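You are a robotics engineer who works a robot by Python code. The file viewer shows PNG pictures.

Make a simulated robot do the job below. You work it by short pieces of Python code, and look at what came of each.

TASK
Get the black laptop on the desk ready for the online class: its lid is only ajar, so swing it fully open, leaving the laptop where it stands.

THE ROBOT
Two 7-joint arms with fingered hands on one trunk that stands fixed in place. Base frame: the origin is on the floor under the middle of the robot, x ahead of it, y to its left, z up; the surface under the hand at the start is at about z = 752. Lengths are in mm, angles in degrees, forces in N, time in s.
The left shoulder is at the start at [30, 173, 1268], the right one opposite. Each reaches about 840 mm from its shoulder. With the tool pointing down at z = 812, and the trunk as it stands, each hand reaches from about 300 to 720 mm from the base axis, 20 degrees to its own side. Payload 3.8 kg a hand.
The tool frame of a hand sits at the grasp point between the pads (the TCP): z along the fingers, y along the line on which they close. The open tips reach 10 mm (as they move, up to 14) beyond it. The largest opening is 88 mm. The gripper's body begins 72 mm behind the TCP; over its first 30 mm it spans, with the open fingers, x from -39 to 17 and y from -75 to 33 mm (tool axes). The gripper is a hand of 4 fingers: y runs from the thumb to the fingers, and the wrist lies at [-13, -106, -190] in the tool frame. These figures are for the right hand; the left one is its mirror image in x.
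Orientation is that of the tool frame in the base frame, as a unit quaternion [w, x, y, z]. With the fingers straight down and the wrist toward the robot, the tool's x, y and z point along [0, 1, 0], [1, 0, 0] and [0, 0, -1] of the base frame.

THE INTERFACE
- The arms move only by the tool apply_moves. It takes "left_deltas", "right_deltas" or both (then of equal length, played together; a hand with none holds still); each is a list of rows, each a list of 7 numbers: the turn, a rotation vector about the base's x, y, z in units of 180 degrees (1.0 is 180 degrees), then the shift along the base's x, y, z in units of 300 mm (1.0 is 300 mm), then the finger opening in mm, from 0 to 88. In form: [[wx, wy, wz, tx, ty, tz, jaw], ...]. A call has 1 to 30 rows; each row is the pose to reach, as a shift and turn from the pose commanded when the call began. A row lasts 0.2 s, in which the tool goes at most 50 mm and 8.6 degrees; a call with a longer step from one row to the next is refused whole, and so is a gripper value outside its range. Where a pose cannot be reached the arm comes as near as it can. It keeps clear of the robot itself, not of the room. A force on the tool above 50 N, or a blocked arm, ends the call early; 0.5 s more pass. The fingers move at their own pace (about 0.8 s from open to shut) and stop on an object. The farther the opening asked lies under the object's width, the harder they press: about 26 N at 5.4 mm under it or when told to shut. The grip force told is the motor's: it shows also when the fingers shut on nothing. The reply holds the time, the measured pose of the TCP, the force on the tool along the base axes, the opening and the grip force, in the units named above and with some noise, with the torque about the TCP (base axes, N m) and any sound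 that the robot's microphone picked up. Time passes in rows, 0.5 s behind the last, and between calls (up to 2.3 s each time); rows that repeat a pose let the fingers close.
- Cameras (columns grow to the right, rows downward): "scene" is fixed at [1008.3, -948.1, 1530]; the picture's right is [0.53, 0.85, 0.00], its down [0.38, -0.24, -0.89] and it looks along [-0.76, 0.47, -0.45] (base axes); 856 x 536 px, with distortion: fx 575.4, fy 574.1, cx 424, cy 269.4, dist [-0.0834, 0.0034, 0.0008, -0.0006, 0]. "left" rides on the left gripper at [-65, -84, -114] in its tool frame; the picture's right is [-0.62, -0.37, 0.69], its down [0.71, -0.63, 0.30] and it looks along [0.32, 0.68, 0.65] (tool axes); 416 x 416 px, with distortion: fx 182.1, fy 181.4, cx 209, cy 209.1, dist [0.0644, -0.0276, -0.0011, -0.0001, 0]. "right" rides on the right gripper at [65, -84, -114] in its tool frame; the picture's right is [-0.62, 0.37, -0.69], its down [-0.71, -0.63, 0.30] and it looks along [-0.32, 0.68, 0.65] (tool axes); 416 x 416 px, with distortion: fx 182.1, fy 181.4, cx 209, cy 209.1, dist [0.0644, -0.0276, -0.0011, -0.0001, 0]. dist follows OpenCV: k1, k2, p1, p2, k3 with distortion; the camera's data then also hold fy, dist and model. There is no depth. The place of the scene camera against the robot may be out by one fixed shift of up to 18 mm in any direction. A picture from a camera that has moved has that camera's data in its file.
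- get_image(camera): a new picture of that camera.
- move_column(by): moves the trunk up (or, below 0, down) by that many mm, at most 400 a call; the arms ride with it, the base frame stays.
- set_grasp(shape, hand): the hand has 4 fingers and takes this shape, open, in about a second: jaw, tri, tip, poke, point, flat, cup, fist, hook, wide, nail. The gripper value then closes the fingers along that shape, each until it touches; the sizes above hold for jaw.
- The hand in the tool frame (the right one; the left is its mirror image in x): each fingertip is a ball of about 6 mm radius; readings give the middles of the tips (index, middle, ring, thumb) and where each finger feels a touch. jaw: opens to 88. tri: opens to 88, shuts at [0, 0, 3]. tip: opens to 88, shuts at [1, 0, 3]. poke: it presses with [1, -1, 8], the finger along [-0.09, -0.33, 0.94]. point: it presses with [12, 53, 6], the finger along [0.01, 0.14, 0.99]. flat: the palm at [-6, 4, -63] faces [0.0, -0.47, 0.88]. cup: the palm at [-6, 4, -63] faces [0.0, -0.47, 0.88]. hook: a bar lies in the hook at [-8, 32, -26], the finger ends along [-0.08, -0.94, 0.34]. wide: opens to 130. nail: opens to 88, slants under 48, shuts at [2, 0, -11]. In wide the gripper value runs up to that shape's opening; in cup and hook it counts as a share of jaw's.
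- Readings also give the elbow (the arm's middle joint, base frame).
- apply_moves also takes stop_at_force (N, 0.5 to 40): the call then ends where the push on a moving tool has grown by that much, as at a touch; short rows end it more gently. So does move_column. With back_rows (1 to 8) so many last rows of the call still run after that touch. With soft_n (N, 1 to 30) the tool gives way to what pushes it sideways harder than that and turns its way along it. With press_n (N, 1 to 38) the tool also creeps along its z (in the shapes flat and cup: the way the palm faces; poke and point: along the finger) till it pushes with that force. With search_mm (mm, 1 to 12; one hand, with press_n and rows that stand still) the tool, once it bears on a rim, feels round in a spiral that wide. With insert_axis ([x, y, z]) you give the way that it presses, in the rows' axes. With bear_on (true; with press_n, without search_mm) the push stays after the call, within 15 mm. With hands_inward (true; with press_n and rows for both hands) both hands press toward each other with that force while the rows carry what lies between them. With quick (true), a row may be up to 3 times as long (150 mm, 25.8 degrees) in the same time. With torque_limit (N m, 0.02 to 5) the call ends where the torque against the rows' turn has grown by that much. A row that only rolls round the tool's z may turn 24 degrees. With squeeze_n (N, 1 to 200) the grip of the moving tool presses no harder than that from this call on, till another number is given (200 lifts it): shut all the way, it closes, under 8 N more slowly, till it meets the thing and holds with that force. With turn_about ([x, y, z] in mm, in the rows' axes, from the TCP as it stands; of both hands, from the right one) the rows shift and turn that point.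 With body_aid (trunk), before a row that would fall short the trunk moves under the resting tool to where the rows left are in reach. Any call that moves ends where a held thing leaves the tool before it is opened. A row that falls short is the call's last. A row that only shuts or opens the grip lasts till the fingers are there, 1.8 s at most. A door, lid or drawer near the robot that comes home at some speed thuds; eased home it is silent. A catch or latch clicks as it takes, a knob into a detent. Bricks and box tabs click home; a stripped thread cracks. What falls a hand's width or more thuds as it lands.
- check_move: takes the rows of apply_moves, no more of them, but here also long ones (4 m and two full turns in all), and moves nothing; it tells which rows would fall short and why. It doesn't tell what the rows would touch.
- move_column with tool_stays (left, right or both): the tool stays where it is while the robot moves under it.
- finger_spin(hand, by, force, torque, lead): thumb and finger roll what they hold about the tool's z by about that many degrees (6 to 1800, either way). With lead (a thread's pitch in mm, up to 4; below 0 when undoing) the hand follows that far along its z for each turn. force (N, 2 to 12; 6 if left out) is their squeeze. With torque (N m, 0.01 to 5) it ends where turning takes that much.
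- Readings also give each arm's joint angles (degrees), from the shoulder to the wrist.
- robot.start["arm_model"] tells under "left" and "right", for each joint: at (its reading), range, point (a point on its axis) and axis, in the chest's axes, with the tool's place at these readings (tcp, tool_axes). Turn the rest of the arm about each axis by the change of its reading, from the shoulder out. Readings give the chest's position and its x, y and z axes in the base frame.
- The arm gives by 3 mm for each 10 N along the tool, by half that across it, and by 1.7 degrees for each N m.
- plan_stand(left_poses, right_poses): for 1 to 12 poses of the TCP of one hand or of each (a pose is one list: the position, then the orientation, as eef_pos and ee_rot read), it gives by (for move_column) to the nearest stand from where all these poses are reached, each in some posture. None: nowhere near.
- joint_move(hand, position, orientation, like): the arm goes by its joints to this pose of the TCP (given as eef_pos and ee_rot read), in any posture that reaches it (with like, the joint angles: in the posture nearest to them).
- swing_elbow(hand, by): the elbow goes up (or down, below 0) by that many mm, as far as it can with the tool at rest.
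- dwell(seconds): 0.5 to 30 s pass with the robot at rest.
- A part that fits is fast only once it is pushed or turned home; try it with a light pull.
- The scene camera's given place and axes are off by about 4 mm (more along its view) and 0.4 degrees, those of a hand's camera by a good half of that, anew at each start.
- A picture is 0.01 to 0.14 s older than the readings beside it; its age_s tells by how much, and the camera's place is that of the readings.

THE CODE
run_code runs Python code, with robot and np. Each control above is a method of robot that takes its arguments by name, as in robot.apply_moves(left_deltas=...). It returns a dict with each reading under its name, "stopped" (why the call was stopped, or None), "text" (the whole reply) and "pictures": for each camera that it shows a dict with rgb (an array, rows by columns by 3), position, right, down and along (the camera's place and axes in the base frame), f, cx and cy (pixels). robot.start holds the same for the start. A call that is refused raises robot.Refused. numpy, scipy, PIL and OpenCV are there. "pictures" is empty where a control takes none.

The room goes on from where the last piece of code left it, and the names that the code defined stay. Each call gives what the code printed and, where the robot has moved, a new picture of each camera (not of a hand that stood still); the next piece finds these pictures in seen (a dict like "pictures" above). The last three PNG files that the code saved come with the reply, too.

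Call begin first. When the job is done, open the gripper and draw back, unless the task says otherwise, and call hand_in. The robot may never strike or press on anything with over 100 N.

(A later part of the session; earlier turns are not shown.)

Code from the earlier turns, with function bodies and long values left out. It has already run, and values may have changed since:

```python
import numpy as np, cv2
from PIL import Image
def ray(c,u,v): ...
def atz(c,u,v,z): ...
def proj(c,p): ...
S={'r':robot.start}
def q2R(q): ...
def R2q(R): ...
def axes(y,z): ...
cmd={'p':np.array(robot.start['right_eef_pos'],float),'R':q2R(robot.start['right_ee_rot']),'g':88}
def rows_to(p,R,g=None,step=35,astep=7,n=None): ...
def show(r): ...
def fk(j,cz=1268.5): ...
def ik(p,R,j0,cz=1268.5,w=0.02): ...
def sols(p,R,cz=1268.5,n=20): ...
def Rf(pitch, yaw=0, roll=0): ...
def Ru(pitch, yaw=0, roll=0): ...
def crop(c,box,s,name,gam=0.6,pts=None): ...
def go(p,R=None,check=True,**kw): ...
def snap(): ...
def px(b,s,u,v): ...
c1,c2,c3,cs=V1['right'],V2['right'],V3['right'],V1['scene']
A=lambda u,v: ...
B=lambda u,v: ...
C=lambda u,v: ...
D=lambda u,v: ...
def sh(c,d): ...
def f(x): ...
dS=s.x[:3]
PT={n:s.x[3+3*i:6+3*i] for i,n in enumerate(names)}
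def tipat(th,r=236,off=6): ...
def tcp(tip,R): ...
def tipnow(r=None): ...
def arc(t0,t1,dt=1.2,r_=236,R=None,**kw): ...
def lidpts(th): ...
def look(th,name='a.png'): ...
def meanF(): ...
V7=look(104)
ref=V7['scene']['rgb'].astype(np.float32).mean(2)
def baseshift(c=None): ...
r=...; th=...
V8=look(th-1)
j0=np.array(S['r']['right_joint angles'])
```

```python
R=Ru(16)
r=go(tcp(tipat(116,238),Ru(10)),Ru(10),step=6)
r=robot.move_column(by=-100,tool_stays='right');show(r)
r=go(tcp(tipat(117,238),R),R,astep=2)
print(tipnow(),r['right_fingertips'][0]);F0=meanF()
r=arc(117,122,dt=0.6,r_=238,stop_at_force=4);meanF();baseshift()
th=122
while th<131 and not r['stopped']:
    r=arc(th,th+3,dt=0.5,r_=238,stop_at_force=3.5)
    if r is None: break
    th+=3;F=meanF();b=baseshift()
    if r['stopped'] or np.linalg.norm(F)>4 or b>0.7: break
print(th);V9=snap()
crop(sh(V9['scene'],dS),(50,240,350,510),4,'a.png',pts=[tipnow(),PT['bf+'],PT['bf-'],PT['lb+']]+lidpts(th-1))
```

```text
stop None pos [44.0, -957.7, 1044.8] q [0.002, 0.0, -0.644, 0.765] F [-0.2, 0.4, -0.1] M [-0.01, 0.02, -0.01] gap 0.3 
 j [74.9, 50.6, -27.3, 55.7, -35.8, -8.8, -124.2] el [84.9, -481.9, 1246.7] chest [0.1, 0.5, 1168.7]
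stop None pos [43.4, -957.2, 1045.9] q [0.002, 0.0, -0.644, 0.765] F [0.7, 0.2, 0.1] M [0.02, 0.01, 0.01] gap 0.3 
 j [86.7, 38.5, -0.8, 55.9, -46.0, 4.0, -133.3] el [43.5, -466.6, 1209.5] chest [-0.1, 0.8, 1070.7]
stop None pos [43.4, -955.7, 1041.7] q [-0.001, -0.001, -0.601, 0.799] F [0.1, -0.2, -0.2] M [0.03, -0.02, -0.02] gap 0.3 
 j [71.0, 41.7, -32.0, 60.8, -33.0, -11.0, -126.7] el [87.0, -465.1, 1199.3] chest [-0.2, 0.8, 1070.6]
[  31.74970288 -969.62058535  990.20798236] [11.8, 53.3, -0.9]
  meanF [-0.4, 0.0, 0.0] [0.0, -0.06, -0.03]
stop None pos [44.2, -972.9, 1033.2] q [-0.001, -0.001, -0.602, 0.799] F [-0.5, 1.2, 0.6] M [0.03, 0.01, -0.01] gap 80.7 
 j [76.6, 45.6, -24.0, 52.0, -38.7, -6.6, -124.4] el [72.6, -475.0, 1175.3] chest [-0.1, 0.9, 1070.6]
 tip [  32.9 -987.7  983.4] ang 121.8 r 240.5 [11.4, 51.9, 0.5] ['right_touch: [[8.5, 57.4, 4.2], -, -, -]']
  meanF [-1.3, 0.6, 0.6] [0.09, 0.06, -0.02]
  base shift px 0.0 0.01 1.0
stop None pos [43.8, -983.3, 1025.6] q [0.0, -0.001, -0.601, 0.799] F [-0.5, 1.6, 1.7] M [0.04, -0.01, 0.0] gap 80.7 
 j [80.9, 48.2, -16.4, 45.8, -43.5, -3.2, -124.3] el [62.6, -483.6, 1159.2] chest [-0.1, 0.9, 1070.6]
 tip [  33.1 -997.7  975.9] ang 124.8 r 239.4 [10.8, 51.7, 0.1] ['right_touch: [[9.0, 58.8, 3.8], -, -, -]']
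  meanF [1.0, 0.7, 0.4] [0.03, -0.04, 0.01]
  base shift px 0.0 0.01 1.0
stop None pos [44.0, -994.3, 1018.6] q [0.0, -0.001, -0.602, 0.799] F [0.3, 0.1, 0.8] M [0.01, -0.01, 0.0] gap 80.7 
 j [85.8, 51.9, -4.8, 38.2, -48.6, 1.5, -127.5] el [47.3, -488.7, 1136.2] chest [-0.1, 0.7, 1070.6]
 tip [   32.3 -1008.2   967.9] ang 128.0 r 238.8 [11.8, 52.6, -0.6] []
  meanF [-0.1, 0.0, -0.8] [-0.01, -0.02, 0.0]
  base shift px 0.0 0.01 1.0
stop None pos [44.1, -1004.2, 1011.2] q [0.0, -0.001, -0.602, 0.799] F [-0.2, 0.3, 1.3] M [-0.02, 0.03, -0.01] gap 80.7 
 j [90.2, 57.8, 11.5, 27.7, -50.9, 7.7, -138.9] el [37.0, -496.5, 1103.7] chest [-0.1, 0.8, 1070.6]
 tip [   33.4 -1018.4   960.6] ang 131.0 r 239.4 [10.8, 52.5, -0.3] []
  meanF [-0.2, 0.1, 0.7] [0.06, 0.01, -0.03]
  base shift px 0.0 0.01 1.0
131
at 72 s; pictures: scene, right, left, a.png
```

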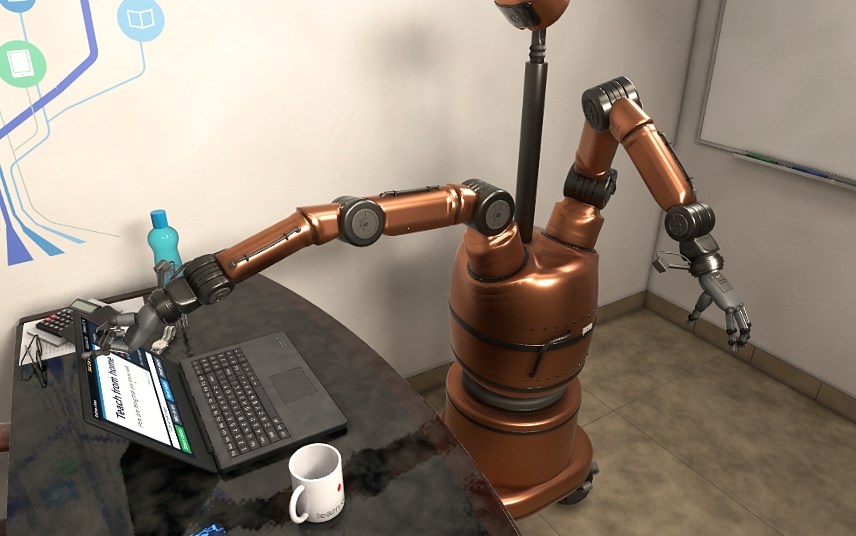

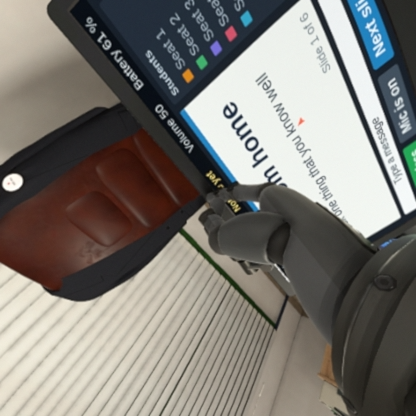

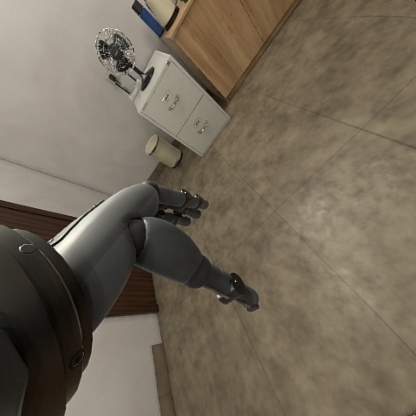

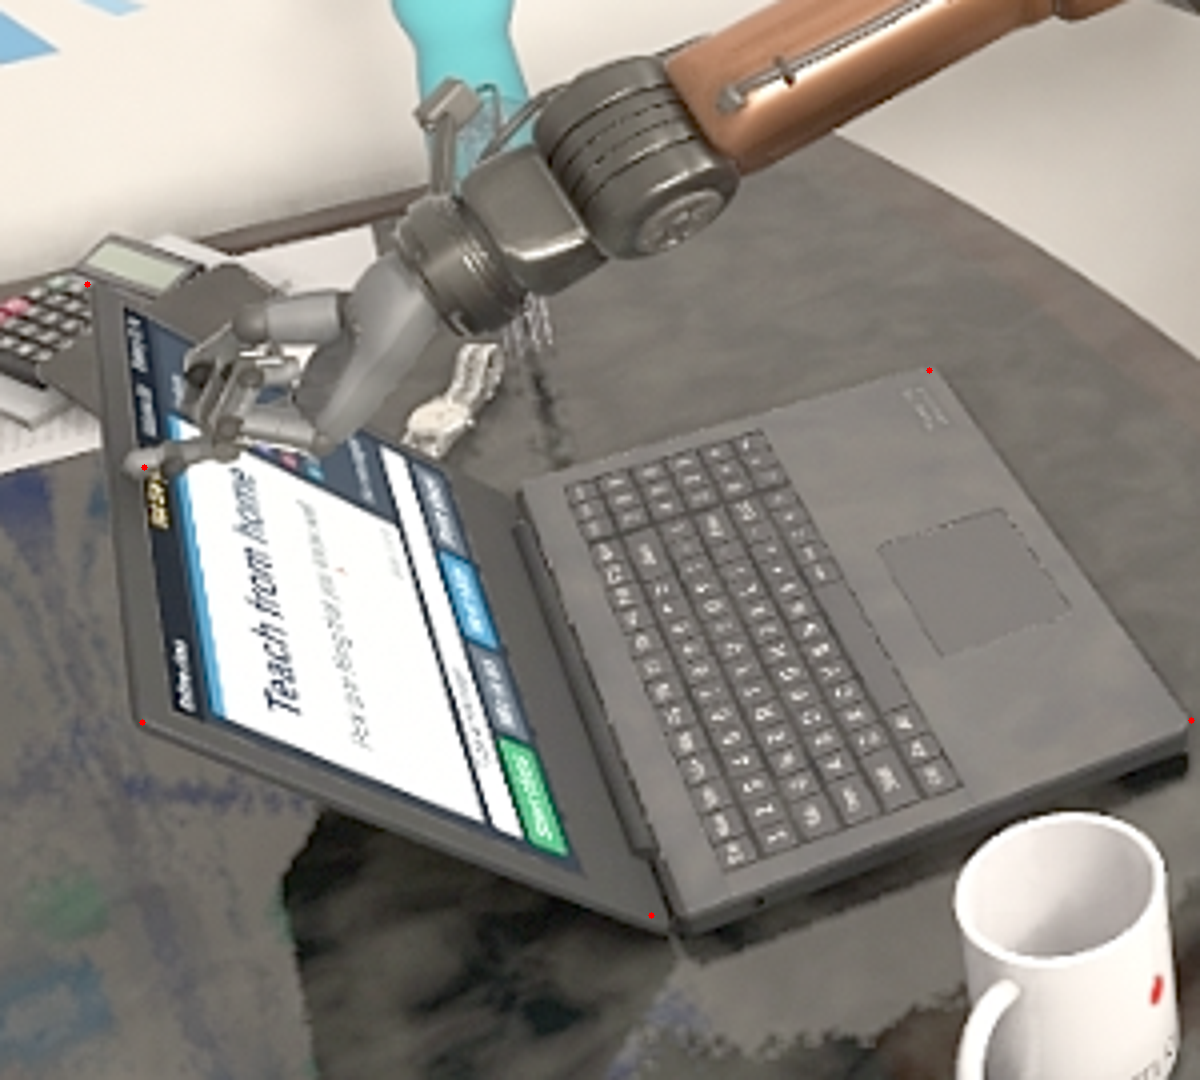

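```python
for pitch in (22,26,30):
  for cz in (1070,1030,1000):
    j=np.array(S['r']['right_joint angles']);out=[]
    for t in (130,133,136,138,140,143):
        Rr=Ru(pitch);j,e=ik(tcp(tipat(t,238),Rr),Rr,j,cz);out.append((t,int(round(j[3])),round(float(e))))
    print(pitch,cz,out)
r=go(tcp(tipat(126,238),R),R,step=5)
r=robot.move_column(by=-45,tool_stays='right');show(r)
R=Ru(24)
r=go(tcp(tipat(126,238),R),R,astep=2)
print(tipnow(),r['right_fingertips'][0]);F0=meanF()
r=arc(126,131,dt=0.6,r_=238,stop_at_force=4);meanF();baseshift()
th=131
while th<135 and not r['stopped']:
    r=arc(th,th+2,dt=0.4,r_=238,stop_at_force=3.5)
    if r is None: break
    th+=2;F=meanF();b=baseshift()
    if r['stopped'] or np.linalg.norm(F)>3.5 or b>0.5: break
print(th);V10=snap()
crop(sh(V10['scene'],dS),(50,240,350,510),4,'a.png',pts=[tipnow(),PT['bf+'],PT['bf-'],PT['lb+']]+lidpts(th-1))
```

```text
22 1070 [(130, 40, 0), (133, 30, 0), (136, 13, 3), (138, 13, 9), (140, 13, 15), (143, 13, 24)]
22 1030 [(130, 40, 0), (133, 32, 0), (136, 14, 1), (138, 13, 7), (140, 13, 12), (143, 13, 21)]
22 1000 [(130, 40, 0), (133, 31, 0), (136, 14, 1), (138, 13, 7), (140, 13, 12), (143, 13, 20)]
26 1070 [(130, 43, 0), (133, 34, 0), (136, 18, 0), (138, 13, 6), (140, 13, 12), (143, 13, 21)]
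26 1030 [(130, 44, 0), (133, 36, 0), (136, 25, 0), (138, 13, 3), (140, 13, 9), (143, 13, 17)]
26 1000 [(130, 44, 0), (133, 36, 0), (136, 26, 0), (138, 13, 2), (140, 13, 7), (143, 13, 16)]
30 1070 [(130, 44, 0), (133, 36, 0), (136, 23, 0), (138, 13, 4), (140, 13, 11), (143, 13, 20)]
30 1030 [(130, 46, 0), (133, 39, 0), (136, 29, 0), (138, 15, 0), (140, 13, 6), (143, 13, 15)]
30 1000 [(130, 46, 0), (133, 40, 0), (136, 31, 0), (138, 21, 0), (140, 13, 4), (143, 13, 13)]
stop None pos [45.6, -987.2, 1023.3] q [-0.002, 0.0, -0.601, 0.799] F [-0.9, 0.0, 0.1] M [-0.01, 0.01, 0.03] gap 0.0 
 j [82.3, 49.4, -13.3, 43.2, -46.9, -1.8, -122.9] el [57.1, -487.7, 1152.3] chest [-0.1, 0.8, 1070.6]
stop None pos [42.6, -987.3, 1023.5] q [-0.001, 0.0, -0.601, 0.799] F [0.2, -0.7, -0.7] M [-0.02, 0.01, -0.03] gap 0.0 
 j [90.0, 45.4, 7.3, 41.6, -54.7, 6.3, -130.4] el [34.1, -481.3, 1125.8] chest [0.9, -0.6, 1023.7]
stop None pos [44.5, -980.5, 1021.3] q [0.0, 0.001, -0.544, 0.839] F [1.0, 0.7, 0.3] M [-0.03, -0.02, 0.0] gap 0.0 
 j [68.8, 49.7, -45.6, 50.5, -26.9, -14.2, -119.4] el [98.8, -475.7, 1117.5] chest [0.9, -0.6, 1023.7]
[   31.84269786 -1002.62763752   972.82350714] [12.6, 53.3, 0.4]
  meanF [-0.8, -0.4, 0.0] [-0.02, 0.04, -0.01]
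stop None pos [44.2, -996.6, 1009.9] q [0.0, 0.001, -0.545, 0.838] F [0.5, 0.7, 0.5] M [0.02, -0.06, -0.02] gap 0.0 
 j [74.8, 53.9, -38.6, 39.6, -33.2, -9.3, -115.9] el [79.7, -488.0, 1084.0] chest [0.9, -0.6, 1023.7]
 tip [   31.5 -1018.6   961.4] ang 130.9 r 240.1 [12.6, 53.3, 0.4] []
  meanF [-0.4, -0.2, 0.5] [-0.01, 0.01, 0.01]
  base shift px 0.0 0.01 1.0
stop None pos [43.3, -1002.1, 1001.1] q [0.001, 0.002, -0.544, 0.839] F [0.4, 1.0, 1.6] M [0.01, 0.0, 0.0] gap 0.0 
 j [77.9, 56.0, -33.3, 34.0, -37.9, -6.5, -114.5] el [71.1, -490.1, 1072.9] chest [0.9, -0.4, 1023.7]
 tip [   32.7 -1024.3   952.2] ang 133.4 r 236.9 [10.4, 53.7, 0.3] ['right_touch: [[7.8, 58.0, 3.4], -, -, -]']
  meanF [0.2, 0.5, 0.2] [0.02, 0.01, 0.02]
  base shift px 0.0 0.01 1.0
stop None pos [46.4, -1008.9, 997.8] q [0.0, 0.001, -0.544, 0.839] F [0.2, 0.4, 0.6] M [0.03, -0.03, 0.05] gap 80.6 
 j [82.3, 58.3, -21.3, 27.1, -47.2, -2.2, -114.5] el [56.4, -495.3, 1058.0] chest [1.0, -0.4, 1023.7]
 tip [   35.1 -1030.3   950.5] ang 134.7 r 239.7 [11.2, 51.9, 0.2] ['right_touch: [[8.3, 57.5, 3.4], -, -, -]']
  meanF [0.8, 1.6, 1.6] [0.01, 0.0, -0.01]
  base shift px 0.0 0.01 1.0
135
at 87 s; pictures: scene, right, left, a.png
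```

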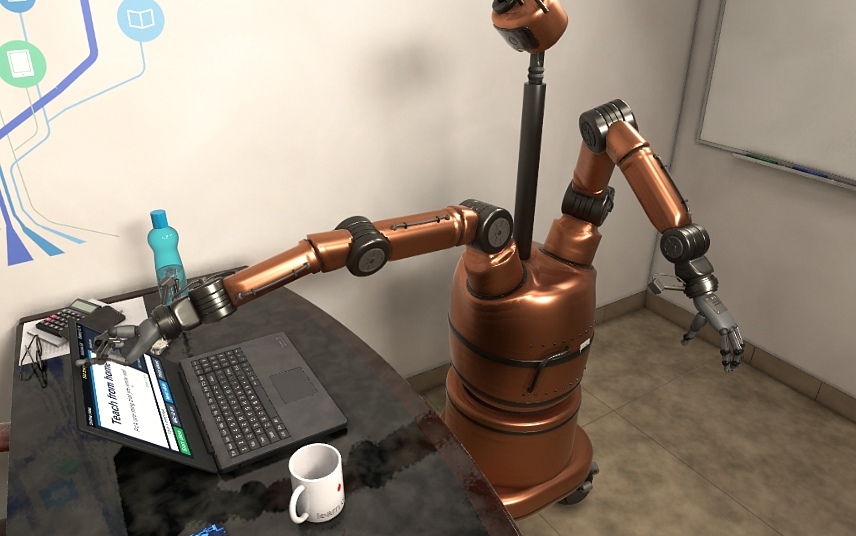

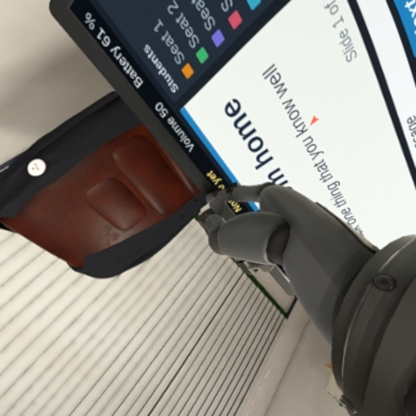

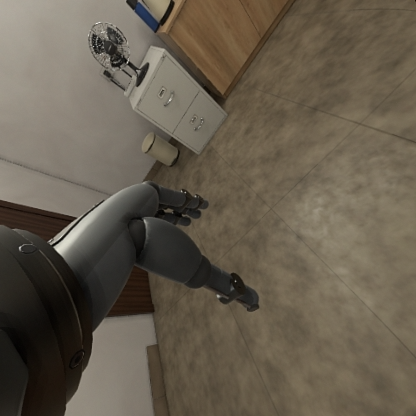

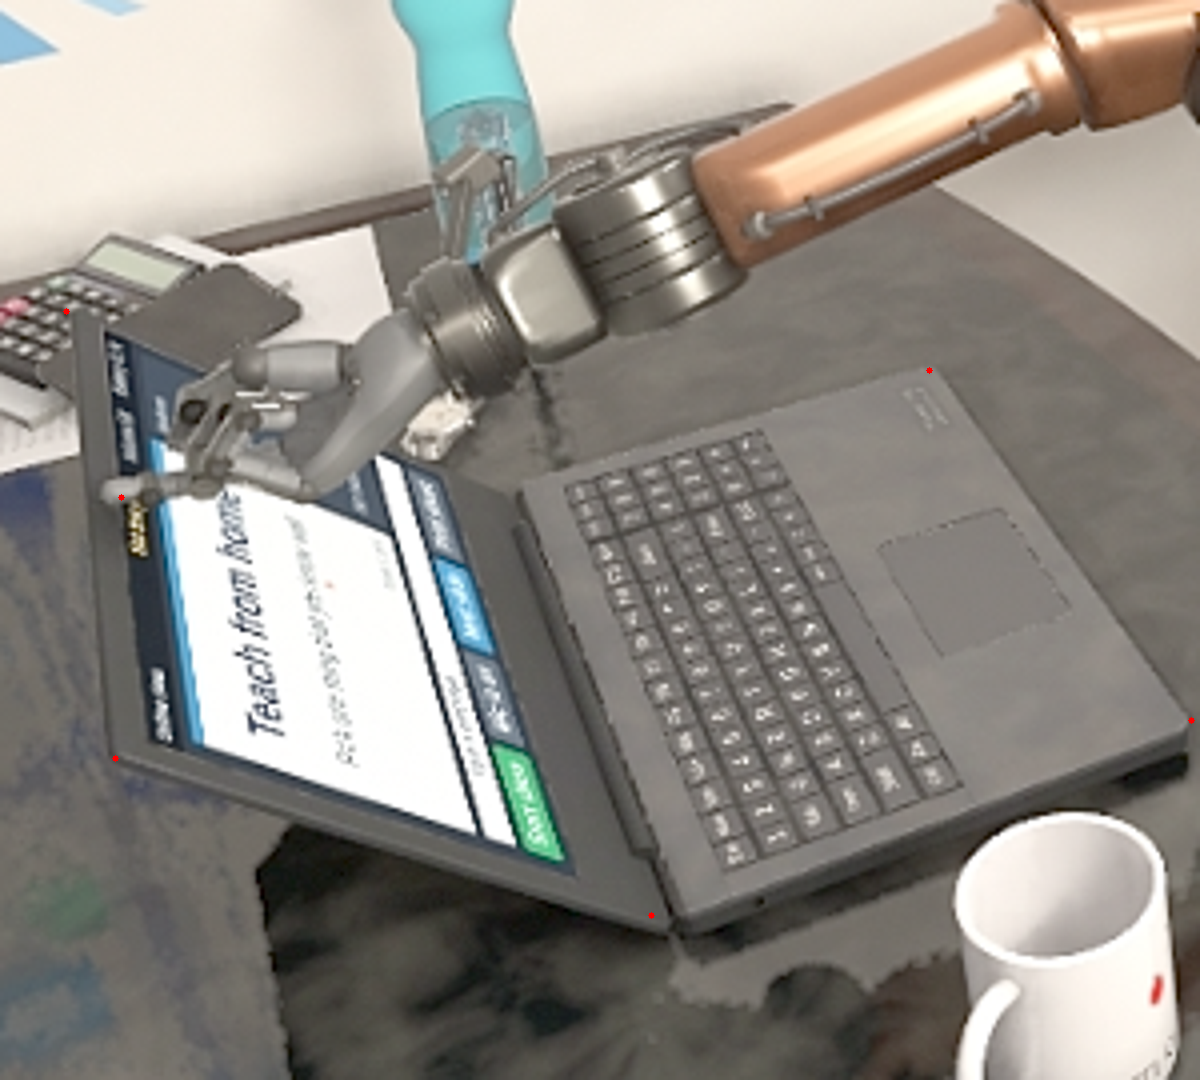

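```python
refL=V10['scene']['rgb'].astype(np.float32).mean(2)
def lidshift(c):
    g=c['rgb'].astype(np.float32).mean(2)
    x0,y0,x1,y1=84,402,112,432
    m=cv2.matchTemplate(g[y0-12:y1+12,x0-12:x1+12],refL[y0:y1,x0:x1],cv2.TM_CCOEFF_NORMED)
    _,mx,_,(u,v)=cv2.minMaxLoc(m)
    du=(m[v,u-1]-m[v,u+1])/(2*(m[v,u-1]-2*m[v,u]+m[v,u+1]));dv=(m[v-1,u]-m[v+1,u])/(2*(m[v-1,u]-2*m[v,u]+m[v+1,u]))
    print('  lid shift px',round(u-12+du,2),round(v-12+dv,2),round(mx,2))
def obsv():
    F=meanF();c=robot.get_image(camera='scene')['pictures']['scene'];lidshift(c);return F,baseshift(c)
print('px per degree',proj(cs,lidpts(135)[1])-proj(cs,lidpts(134)[1]))
r=go(tcp(tipat(132,238),R),R,step=4)
R=Ru(31)
r=go(tcp(tipat(132,238),R),R,astep=2);obsv()
r=arc(132,135,dt=0.4,r_=238,stop_at_force=4);F,b=obsv()
th=135
while th<138 and not r['stopped']:
    r=arc(th,th+1,dt=0.25,r_=238,stop_at_force=4)
    if r is None: break
    th+=1;F,b=obsv()
    if r['stopped'] or np.linalg.norm(F)>4 or b>0.4: break
print(th);V11=snap()
crop(sh(V11['scene'],dS),(50,240,350,510),4,'a.png',pts=[tipnow(),PT['bf+'],PT['bf-'],PT['lb+']]+lidpts(th-1))
```

```text
px per degree [[-1.56104937  2.29552379]]
stop None pos [45.0, -1001.7, 1005.3] q [0.0, 0.001, -0.544, 0.839] F [-0.8, -0.9, -0.9] M [0.01, 0.0, 0.04] gap 0.0 
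 j [76.3, 55.2, -36.5, 36.5, -36.0, -7.8, -114.2] el [78.0, -490.1, 1080.3] chest [1.0, -0.5, 1023.7]
stop None pos [44.6, -993.8, 1001.7] q [-0.001, 0.002, -0.492, 0.87] F [0.2, -0.1, -0.2] M [-0.04, 0.01, 0.0] gap 0.0 
 j [68.5, 62.4, -63.7, 41.8, -4.8, -17.8, -119.9] el [106.5, -488.4, 1051.9] chest [-0.2, 0.2, 1021.9]
  meanF [-0.1, -0.1, -0.3] [-0.03, 0.02, 0.0]
  lid shift px -0.04 -0.0 1.0
  base shift px 0.0 0.01 1.0
stop None pos [45.2, -1003.1, 993.6] q [0.0, 0.001, -0.493, 0.87] F [-0.1, 1.0, 0.5] M [0.0, -0.01, 0.0] gap 0.0 
 j [72.4, 65.2, -63.0, 33.6, -4.2, -13.9, -119.1] el [89.4, -493.5, 1032.6] chest [-0.0, 0.3, 1021.9]
 tip [   33.4 -1030.3   949.9] ang 134.8 r 239.2 [11.8, 51.5, 0.8] ['right_touch: [[9.0, 57.9, 5.2], -, -, -]']
  meanF [-0.3, 0.6, -0.2] [0.01, 0.05, -0.05]
  lid shift px -0.04 -0.0 1.0
  base shift px 0.0 0.01 1.0
stop stopped in row 4 (right hand): the force on the tool changed by as much as was asked; the commanded pose now lies on the row's line, as far along as the tool got pos [45.2, -1005.5, 993.1] q [0.0, 0.001, -0.493, 0.87] F [0.0, 2.3, 2.1] M [-0.01, 0.0, -0.02] gap 80.3 
 j [73.1, 65.7, -62.9, 31.8, -4.2, -13.0, -118.9] el [85.5, -491.5, 1032.8] chest [-0.1, 0.6, 1021.9]
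 tip [   33.7 -1032.7   949.4] ang 135.3 r 240.6 [11.5, 51.5, 0.9] ['right_touch: [[8.8, 56.0, 4.6], -, -, -]']
  meanF [-0.1, 1.8, 4.2] [0.0, 0.03, -0.03]
  lid shift px -0.05 0.01 1.0
  base shift px 0.0 0.01 1.0
136
at 97 s; pictures: scene, right, a.png
```

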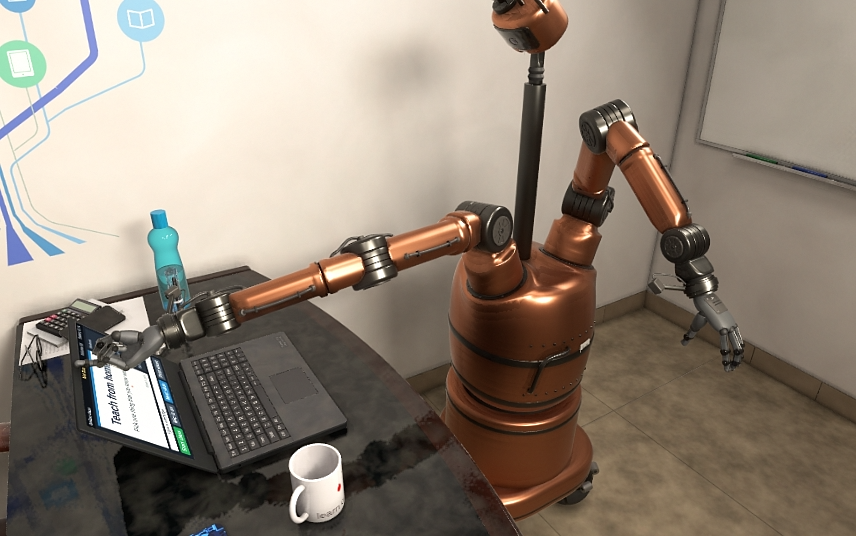

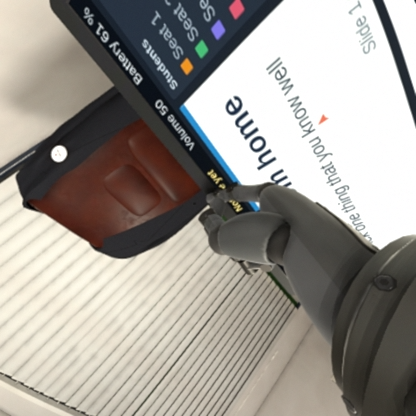

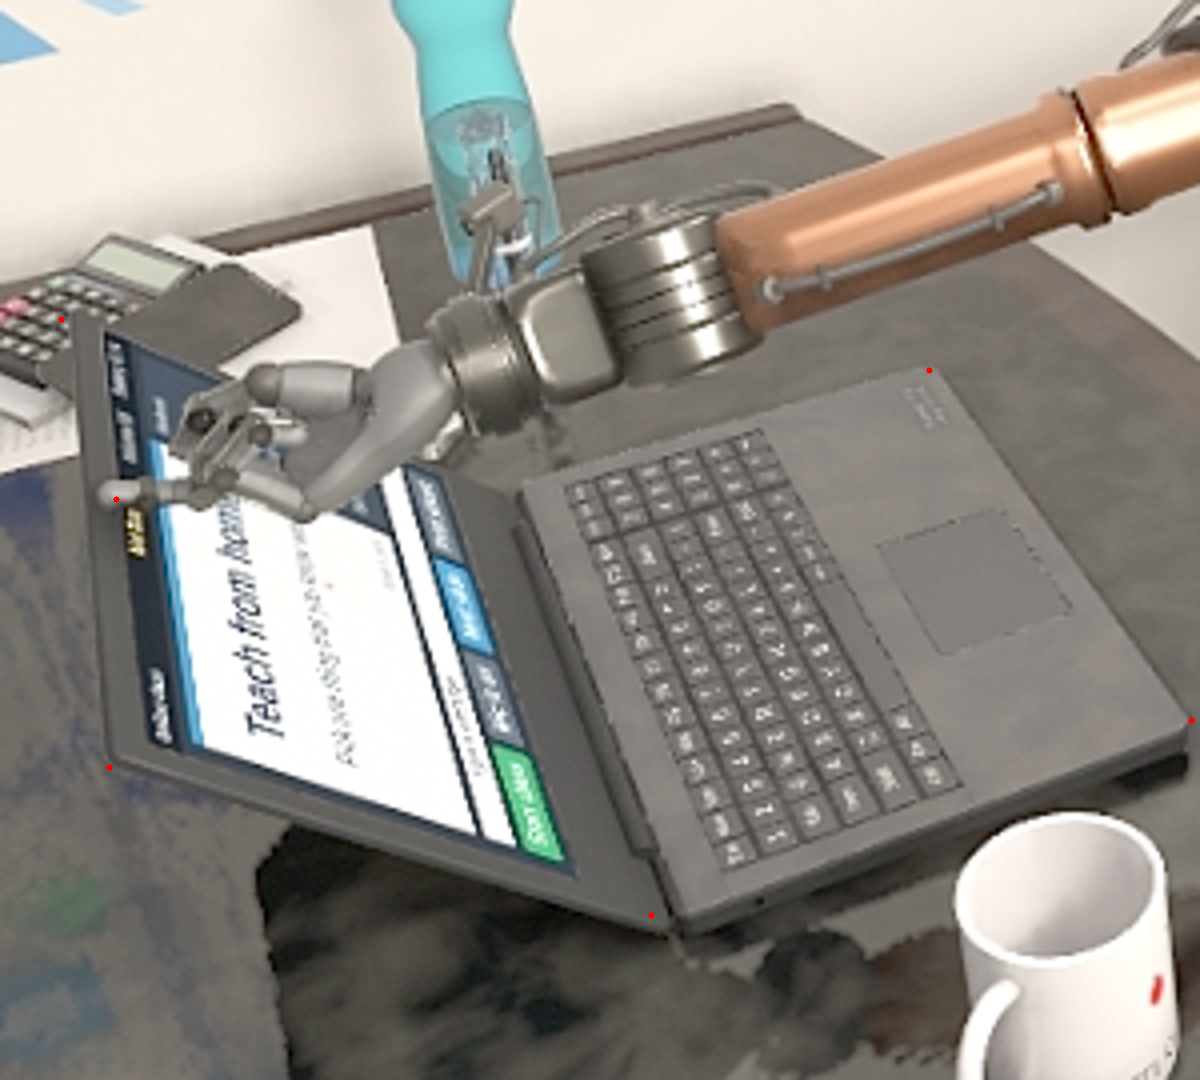

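```python
print(robot.dwell(seconds=3)['right_force']);obsv()
r=go(tcp(tipat(126,240),R),R,step=6)
r=go(tcp([32,-900,1040],Ru(15)),Ru(15),step=20,astep=4)
r=robot.move_column(by=140);show(r)
cmd.update(p=np.array(r['right_eef_pos'],float),R=q2R(r['right_ee_rot']))
r=go([60,-690,1150],Ru(0),step=25,astep=4)
r=robot.set_grasp(shape='jaw',hand='right');show(r)
robot.dwell(seconds=3);obsv()
V12=snap()
a=robot.start['pictures']['scene']['rgb'][190:536,0:400];b=V12['scene']['rgb'][190:536,0:400]
Image.fromarray((255*(np.hstack([a,b])/255.)**0.7).astype(np.uint8)).resize((1600,692),Image.BICUBIC).save('a.png')
```

```text
[0.9, 2.5, 4.3]
  meanF [-0.3, 2.5, 3.7] [0.01, 0.03, -0.04]
  lid shift px -0.97 0.41 0.97
  base shift px -0.12 -0.11 0.93
stop None pos [43.9, -974.7, 1018.7] q [0.0, 0.001, -0.493, 0.87] F [0.0, -0.3, -0.1] M [0.01, 0.01, 0.0] gap 80.7 
 j [62.3, 57.7, -65.4, 54.4, -6.6, -23.5, -120.6] el [133.8, -473.7, 1083.0] chest [0.8, -0.7, 1022.1]
stop None pos [44.6, -886.1, 1091.6] q [0.0, 0.0, -0.609, 0.793] F [0.0, -0.2, 0.1] M [0.01, 0.0, -0.02] gap 80.7 
 j [50.8, 23.7, -50.8, 81.1, -50.8, -11.9, -111.7] el [101.5, -398.2, 1245.1] chest [0.8, -0.6, 1022.1]
stop None pos [44.9, -887.7, 1230.1] q [0.0, 0.0, -0.609, 0.793] F [0.2, 0.1, 0.5] M [-0.01, 0.0, 0.02] gap 80.7 
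 j [51.4, 23.7, -50.0, 81.1, -49.8, -11.8, -112.9] el [103.4, -397.9, 1386.5] chest [-0.2, 0.2, 1161.9]
stop None pos [58.0, -687.2, 1151.2] q [0.0, 0.0, -0.706, 0.708] F [-0.4, 1.0, 0.3] M [0.01, 0.03, -0.01] gap 80.7 
 j [-20.4, 18.7, -113.7, 127.2, -32.2, -17.0, -133.8] el [127.8, -279.6, 1451.3] chest [-0.1, 0.5, 1161.4]
stop None pos [57.6, -687.0, 1151.2] q [-0.001, 0.001, -0.706, 0.708] F [-0.1, -0.9, 0.1] M [0.03, 0.01, 0.02] gap 78.9 
 j [-20.5, 18.8, -113.8, 127.3, -32.3, -17.1, -133.7] el [127.8, -279.6, 1451.3] chest [-0.2, 0.4, 1161.4]
  meanF [0.1, 0.1, 0.6] [0.0, 0.02, -0.02]
  lid shift px -0.06 0.02 1.0
  base shift px -0.01 0.02 0.99
at 115 s; pictures: scene, right, left, a.png
```

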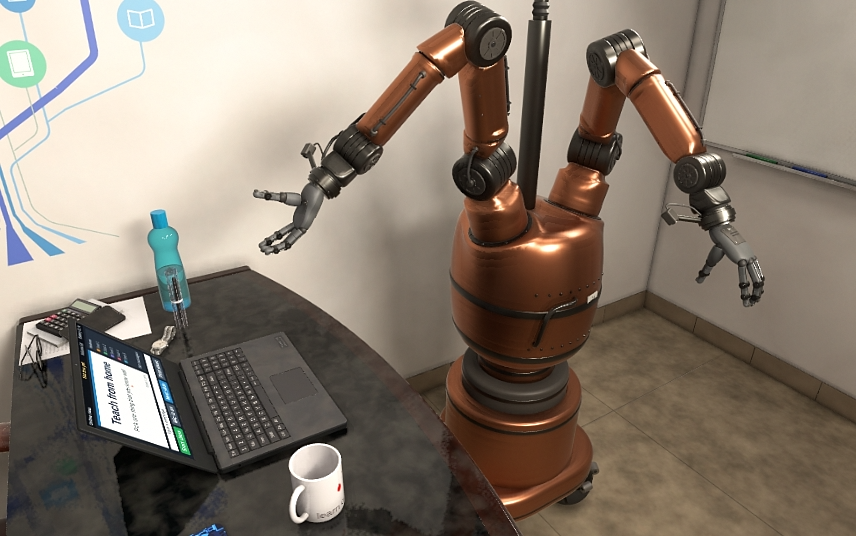

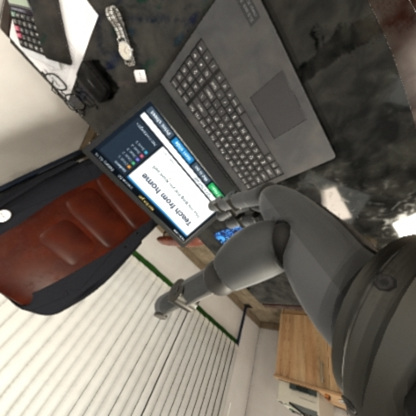

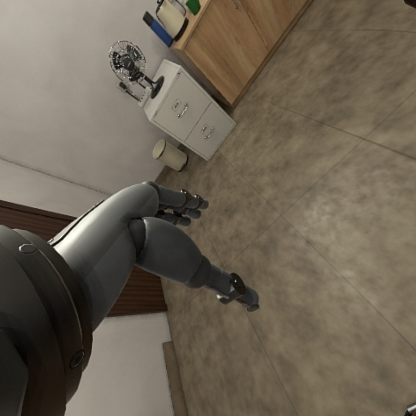

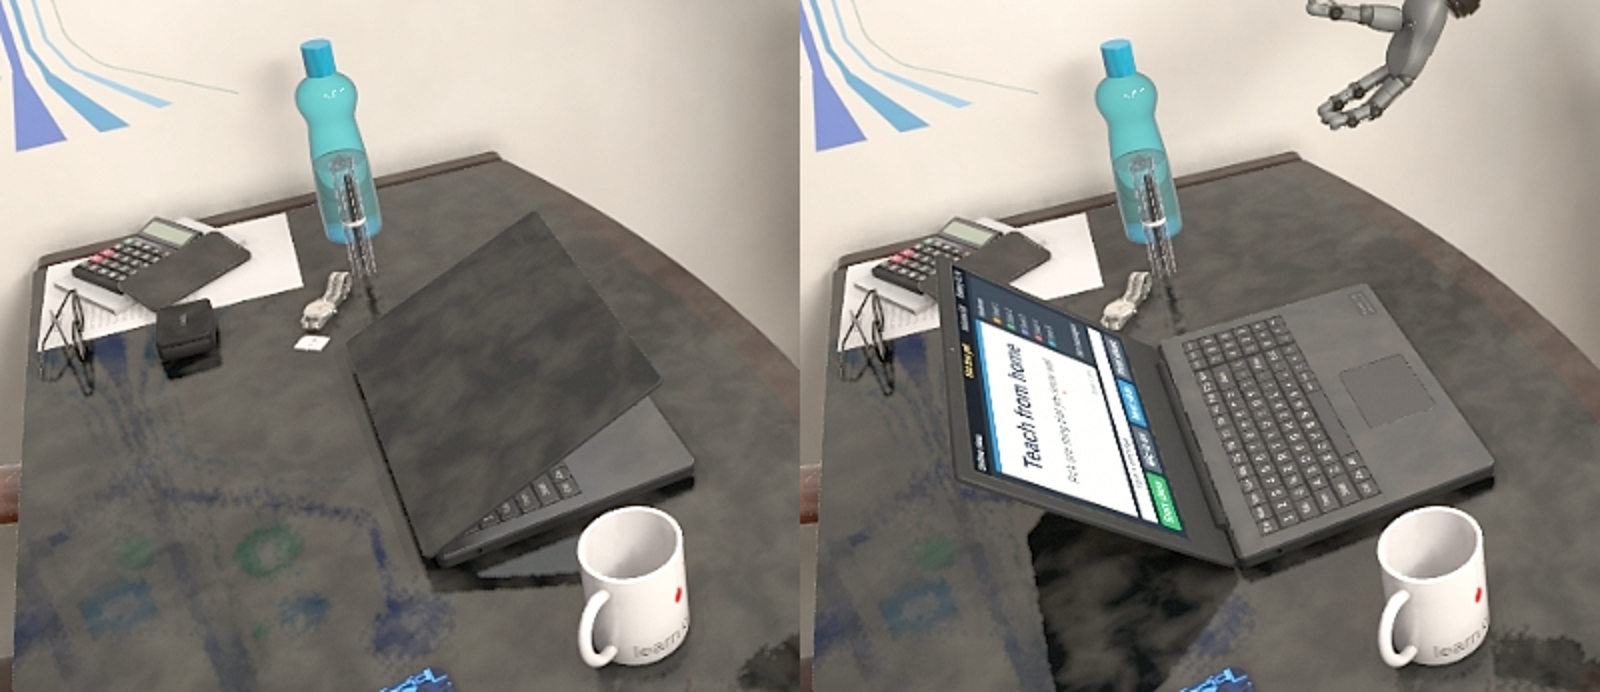

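Request:
hand_in()

```text
Handed in.
```

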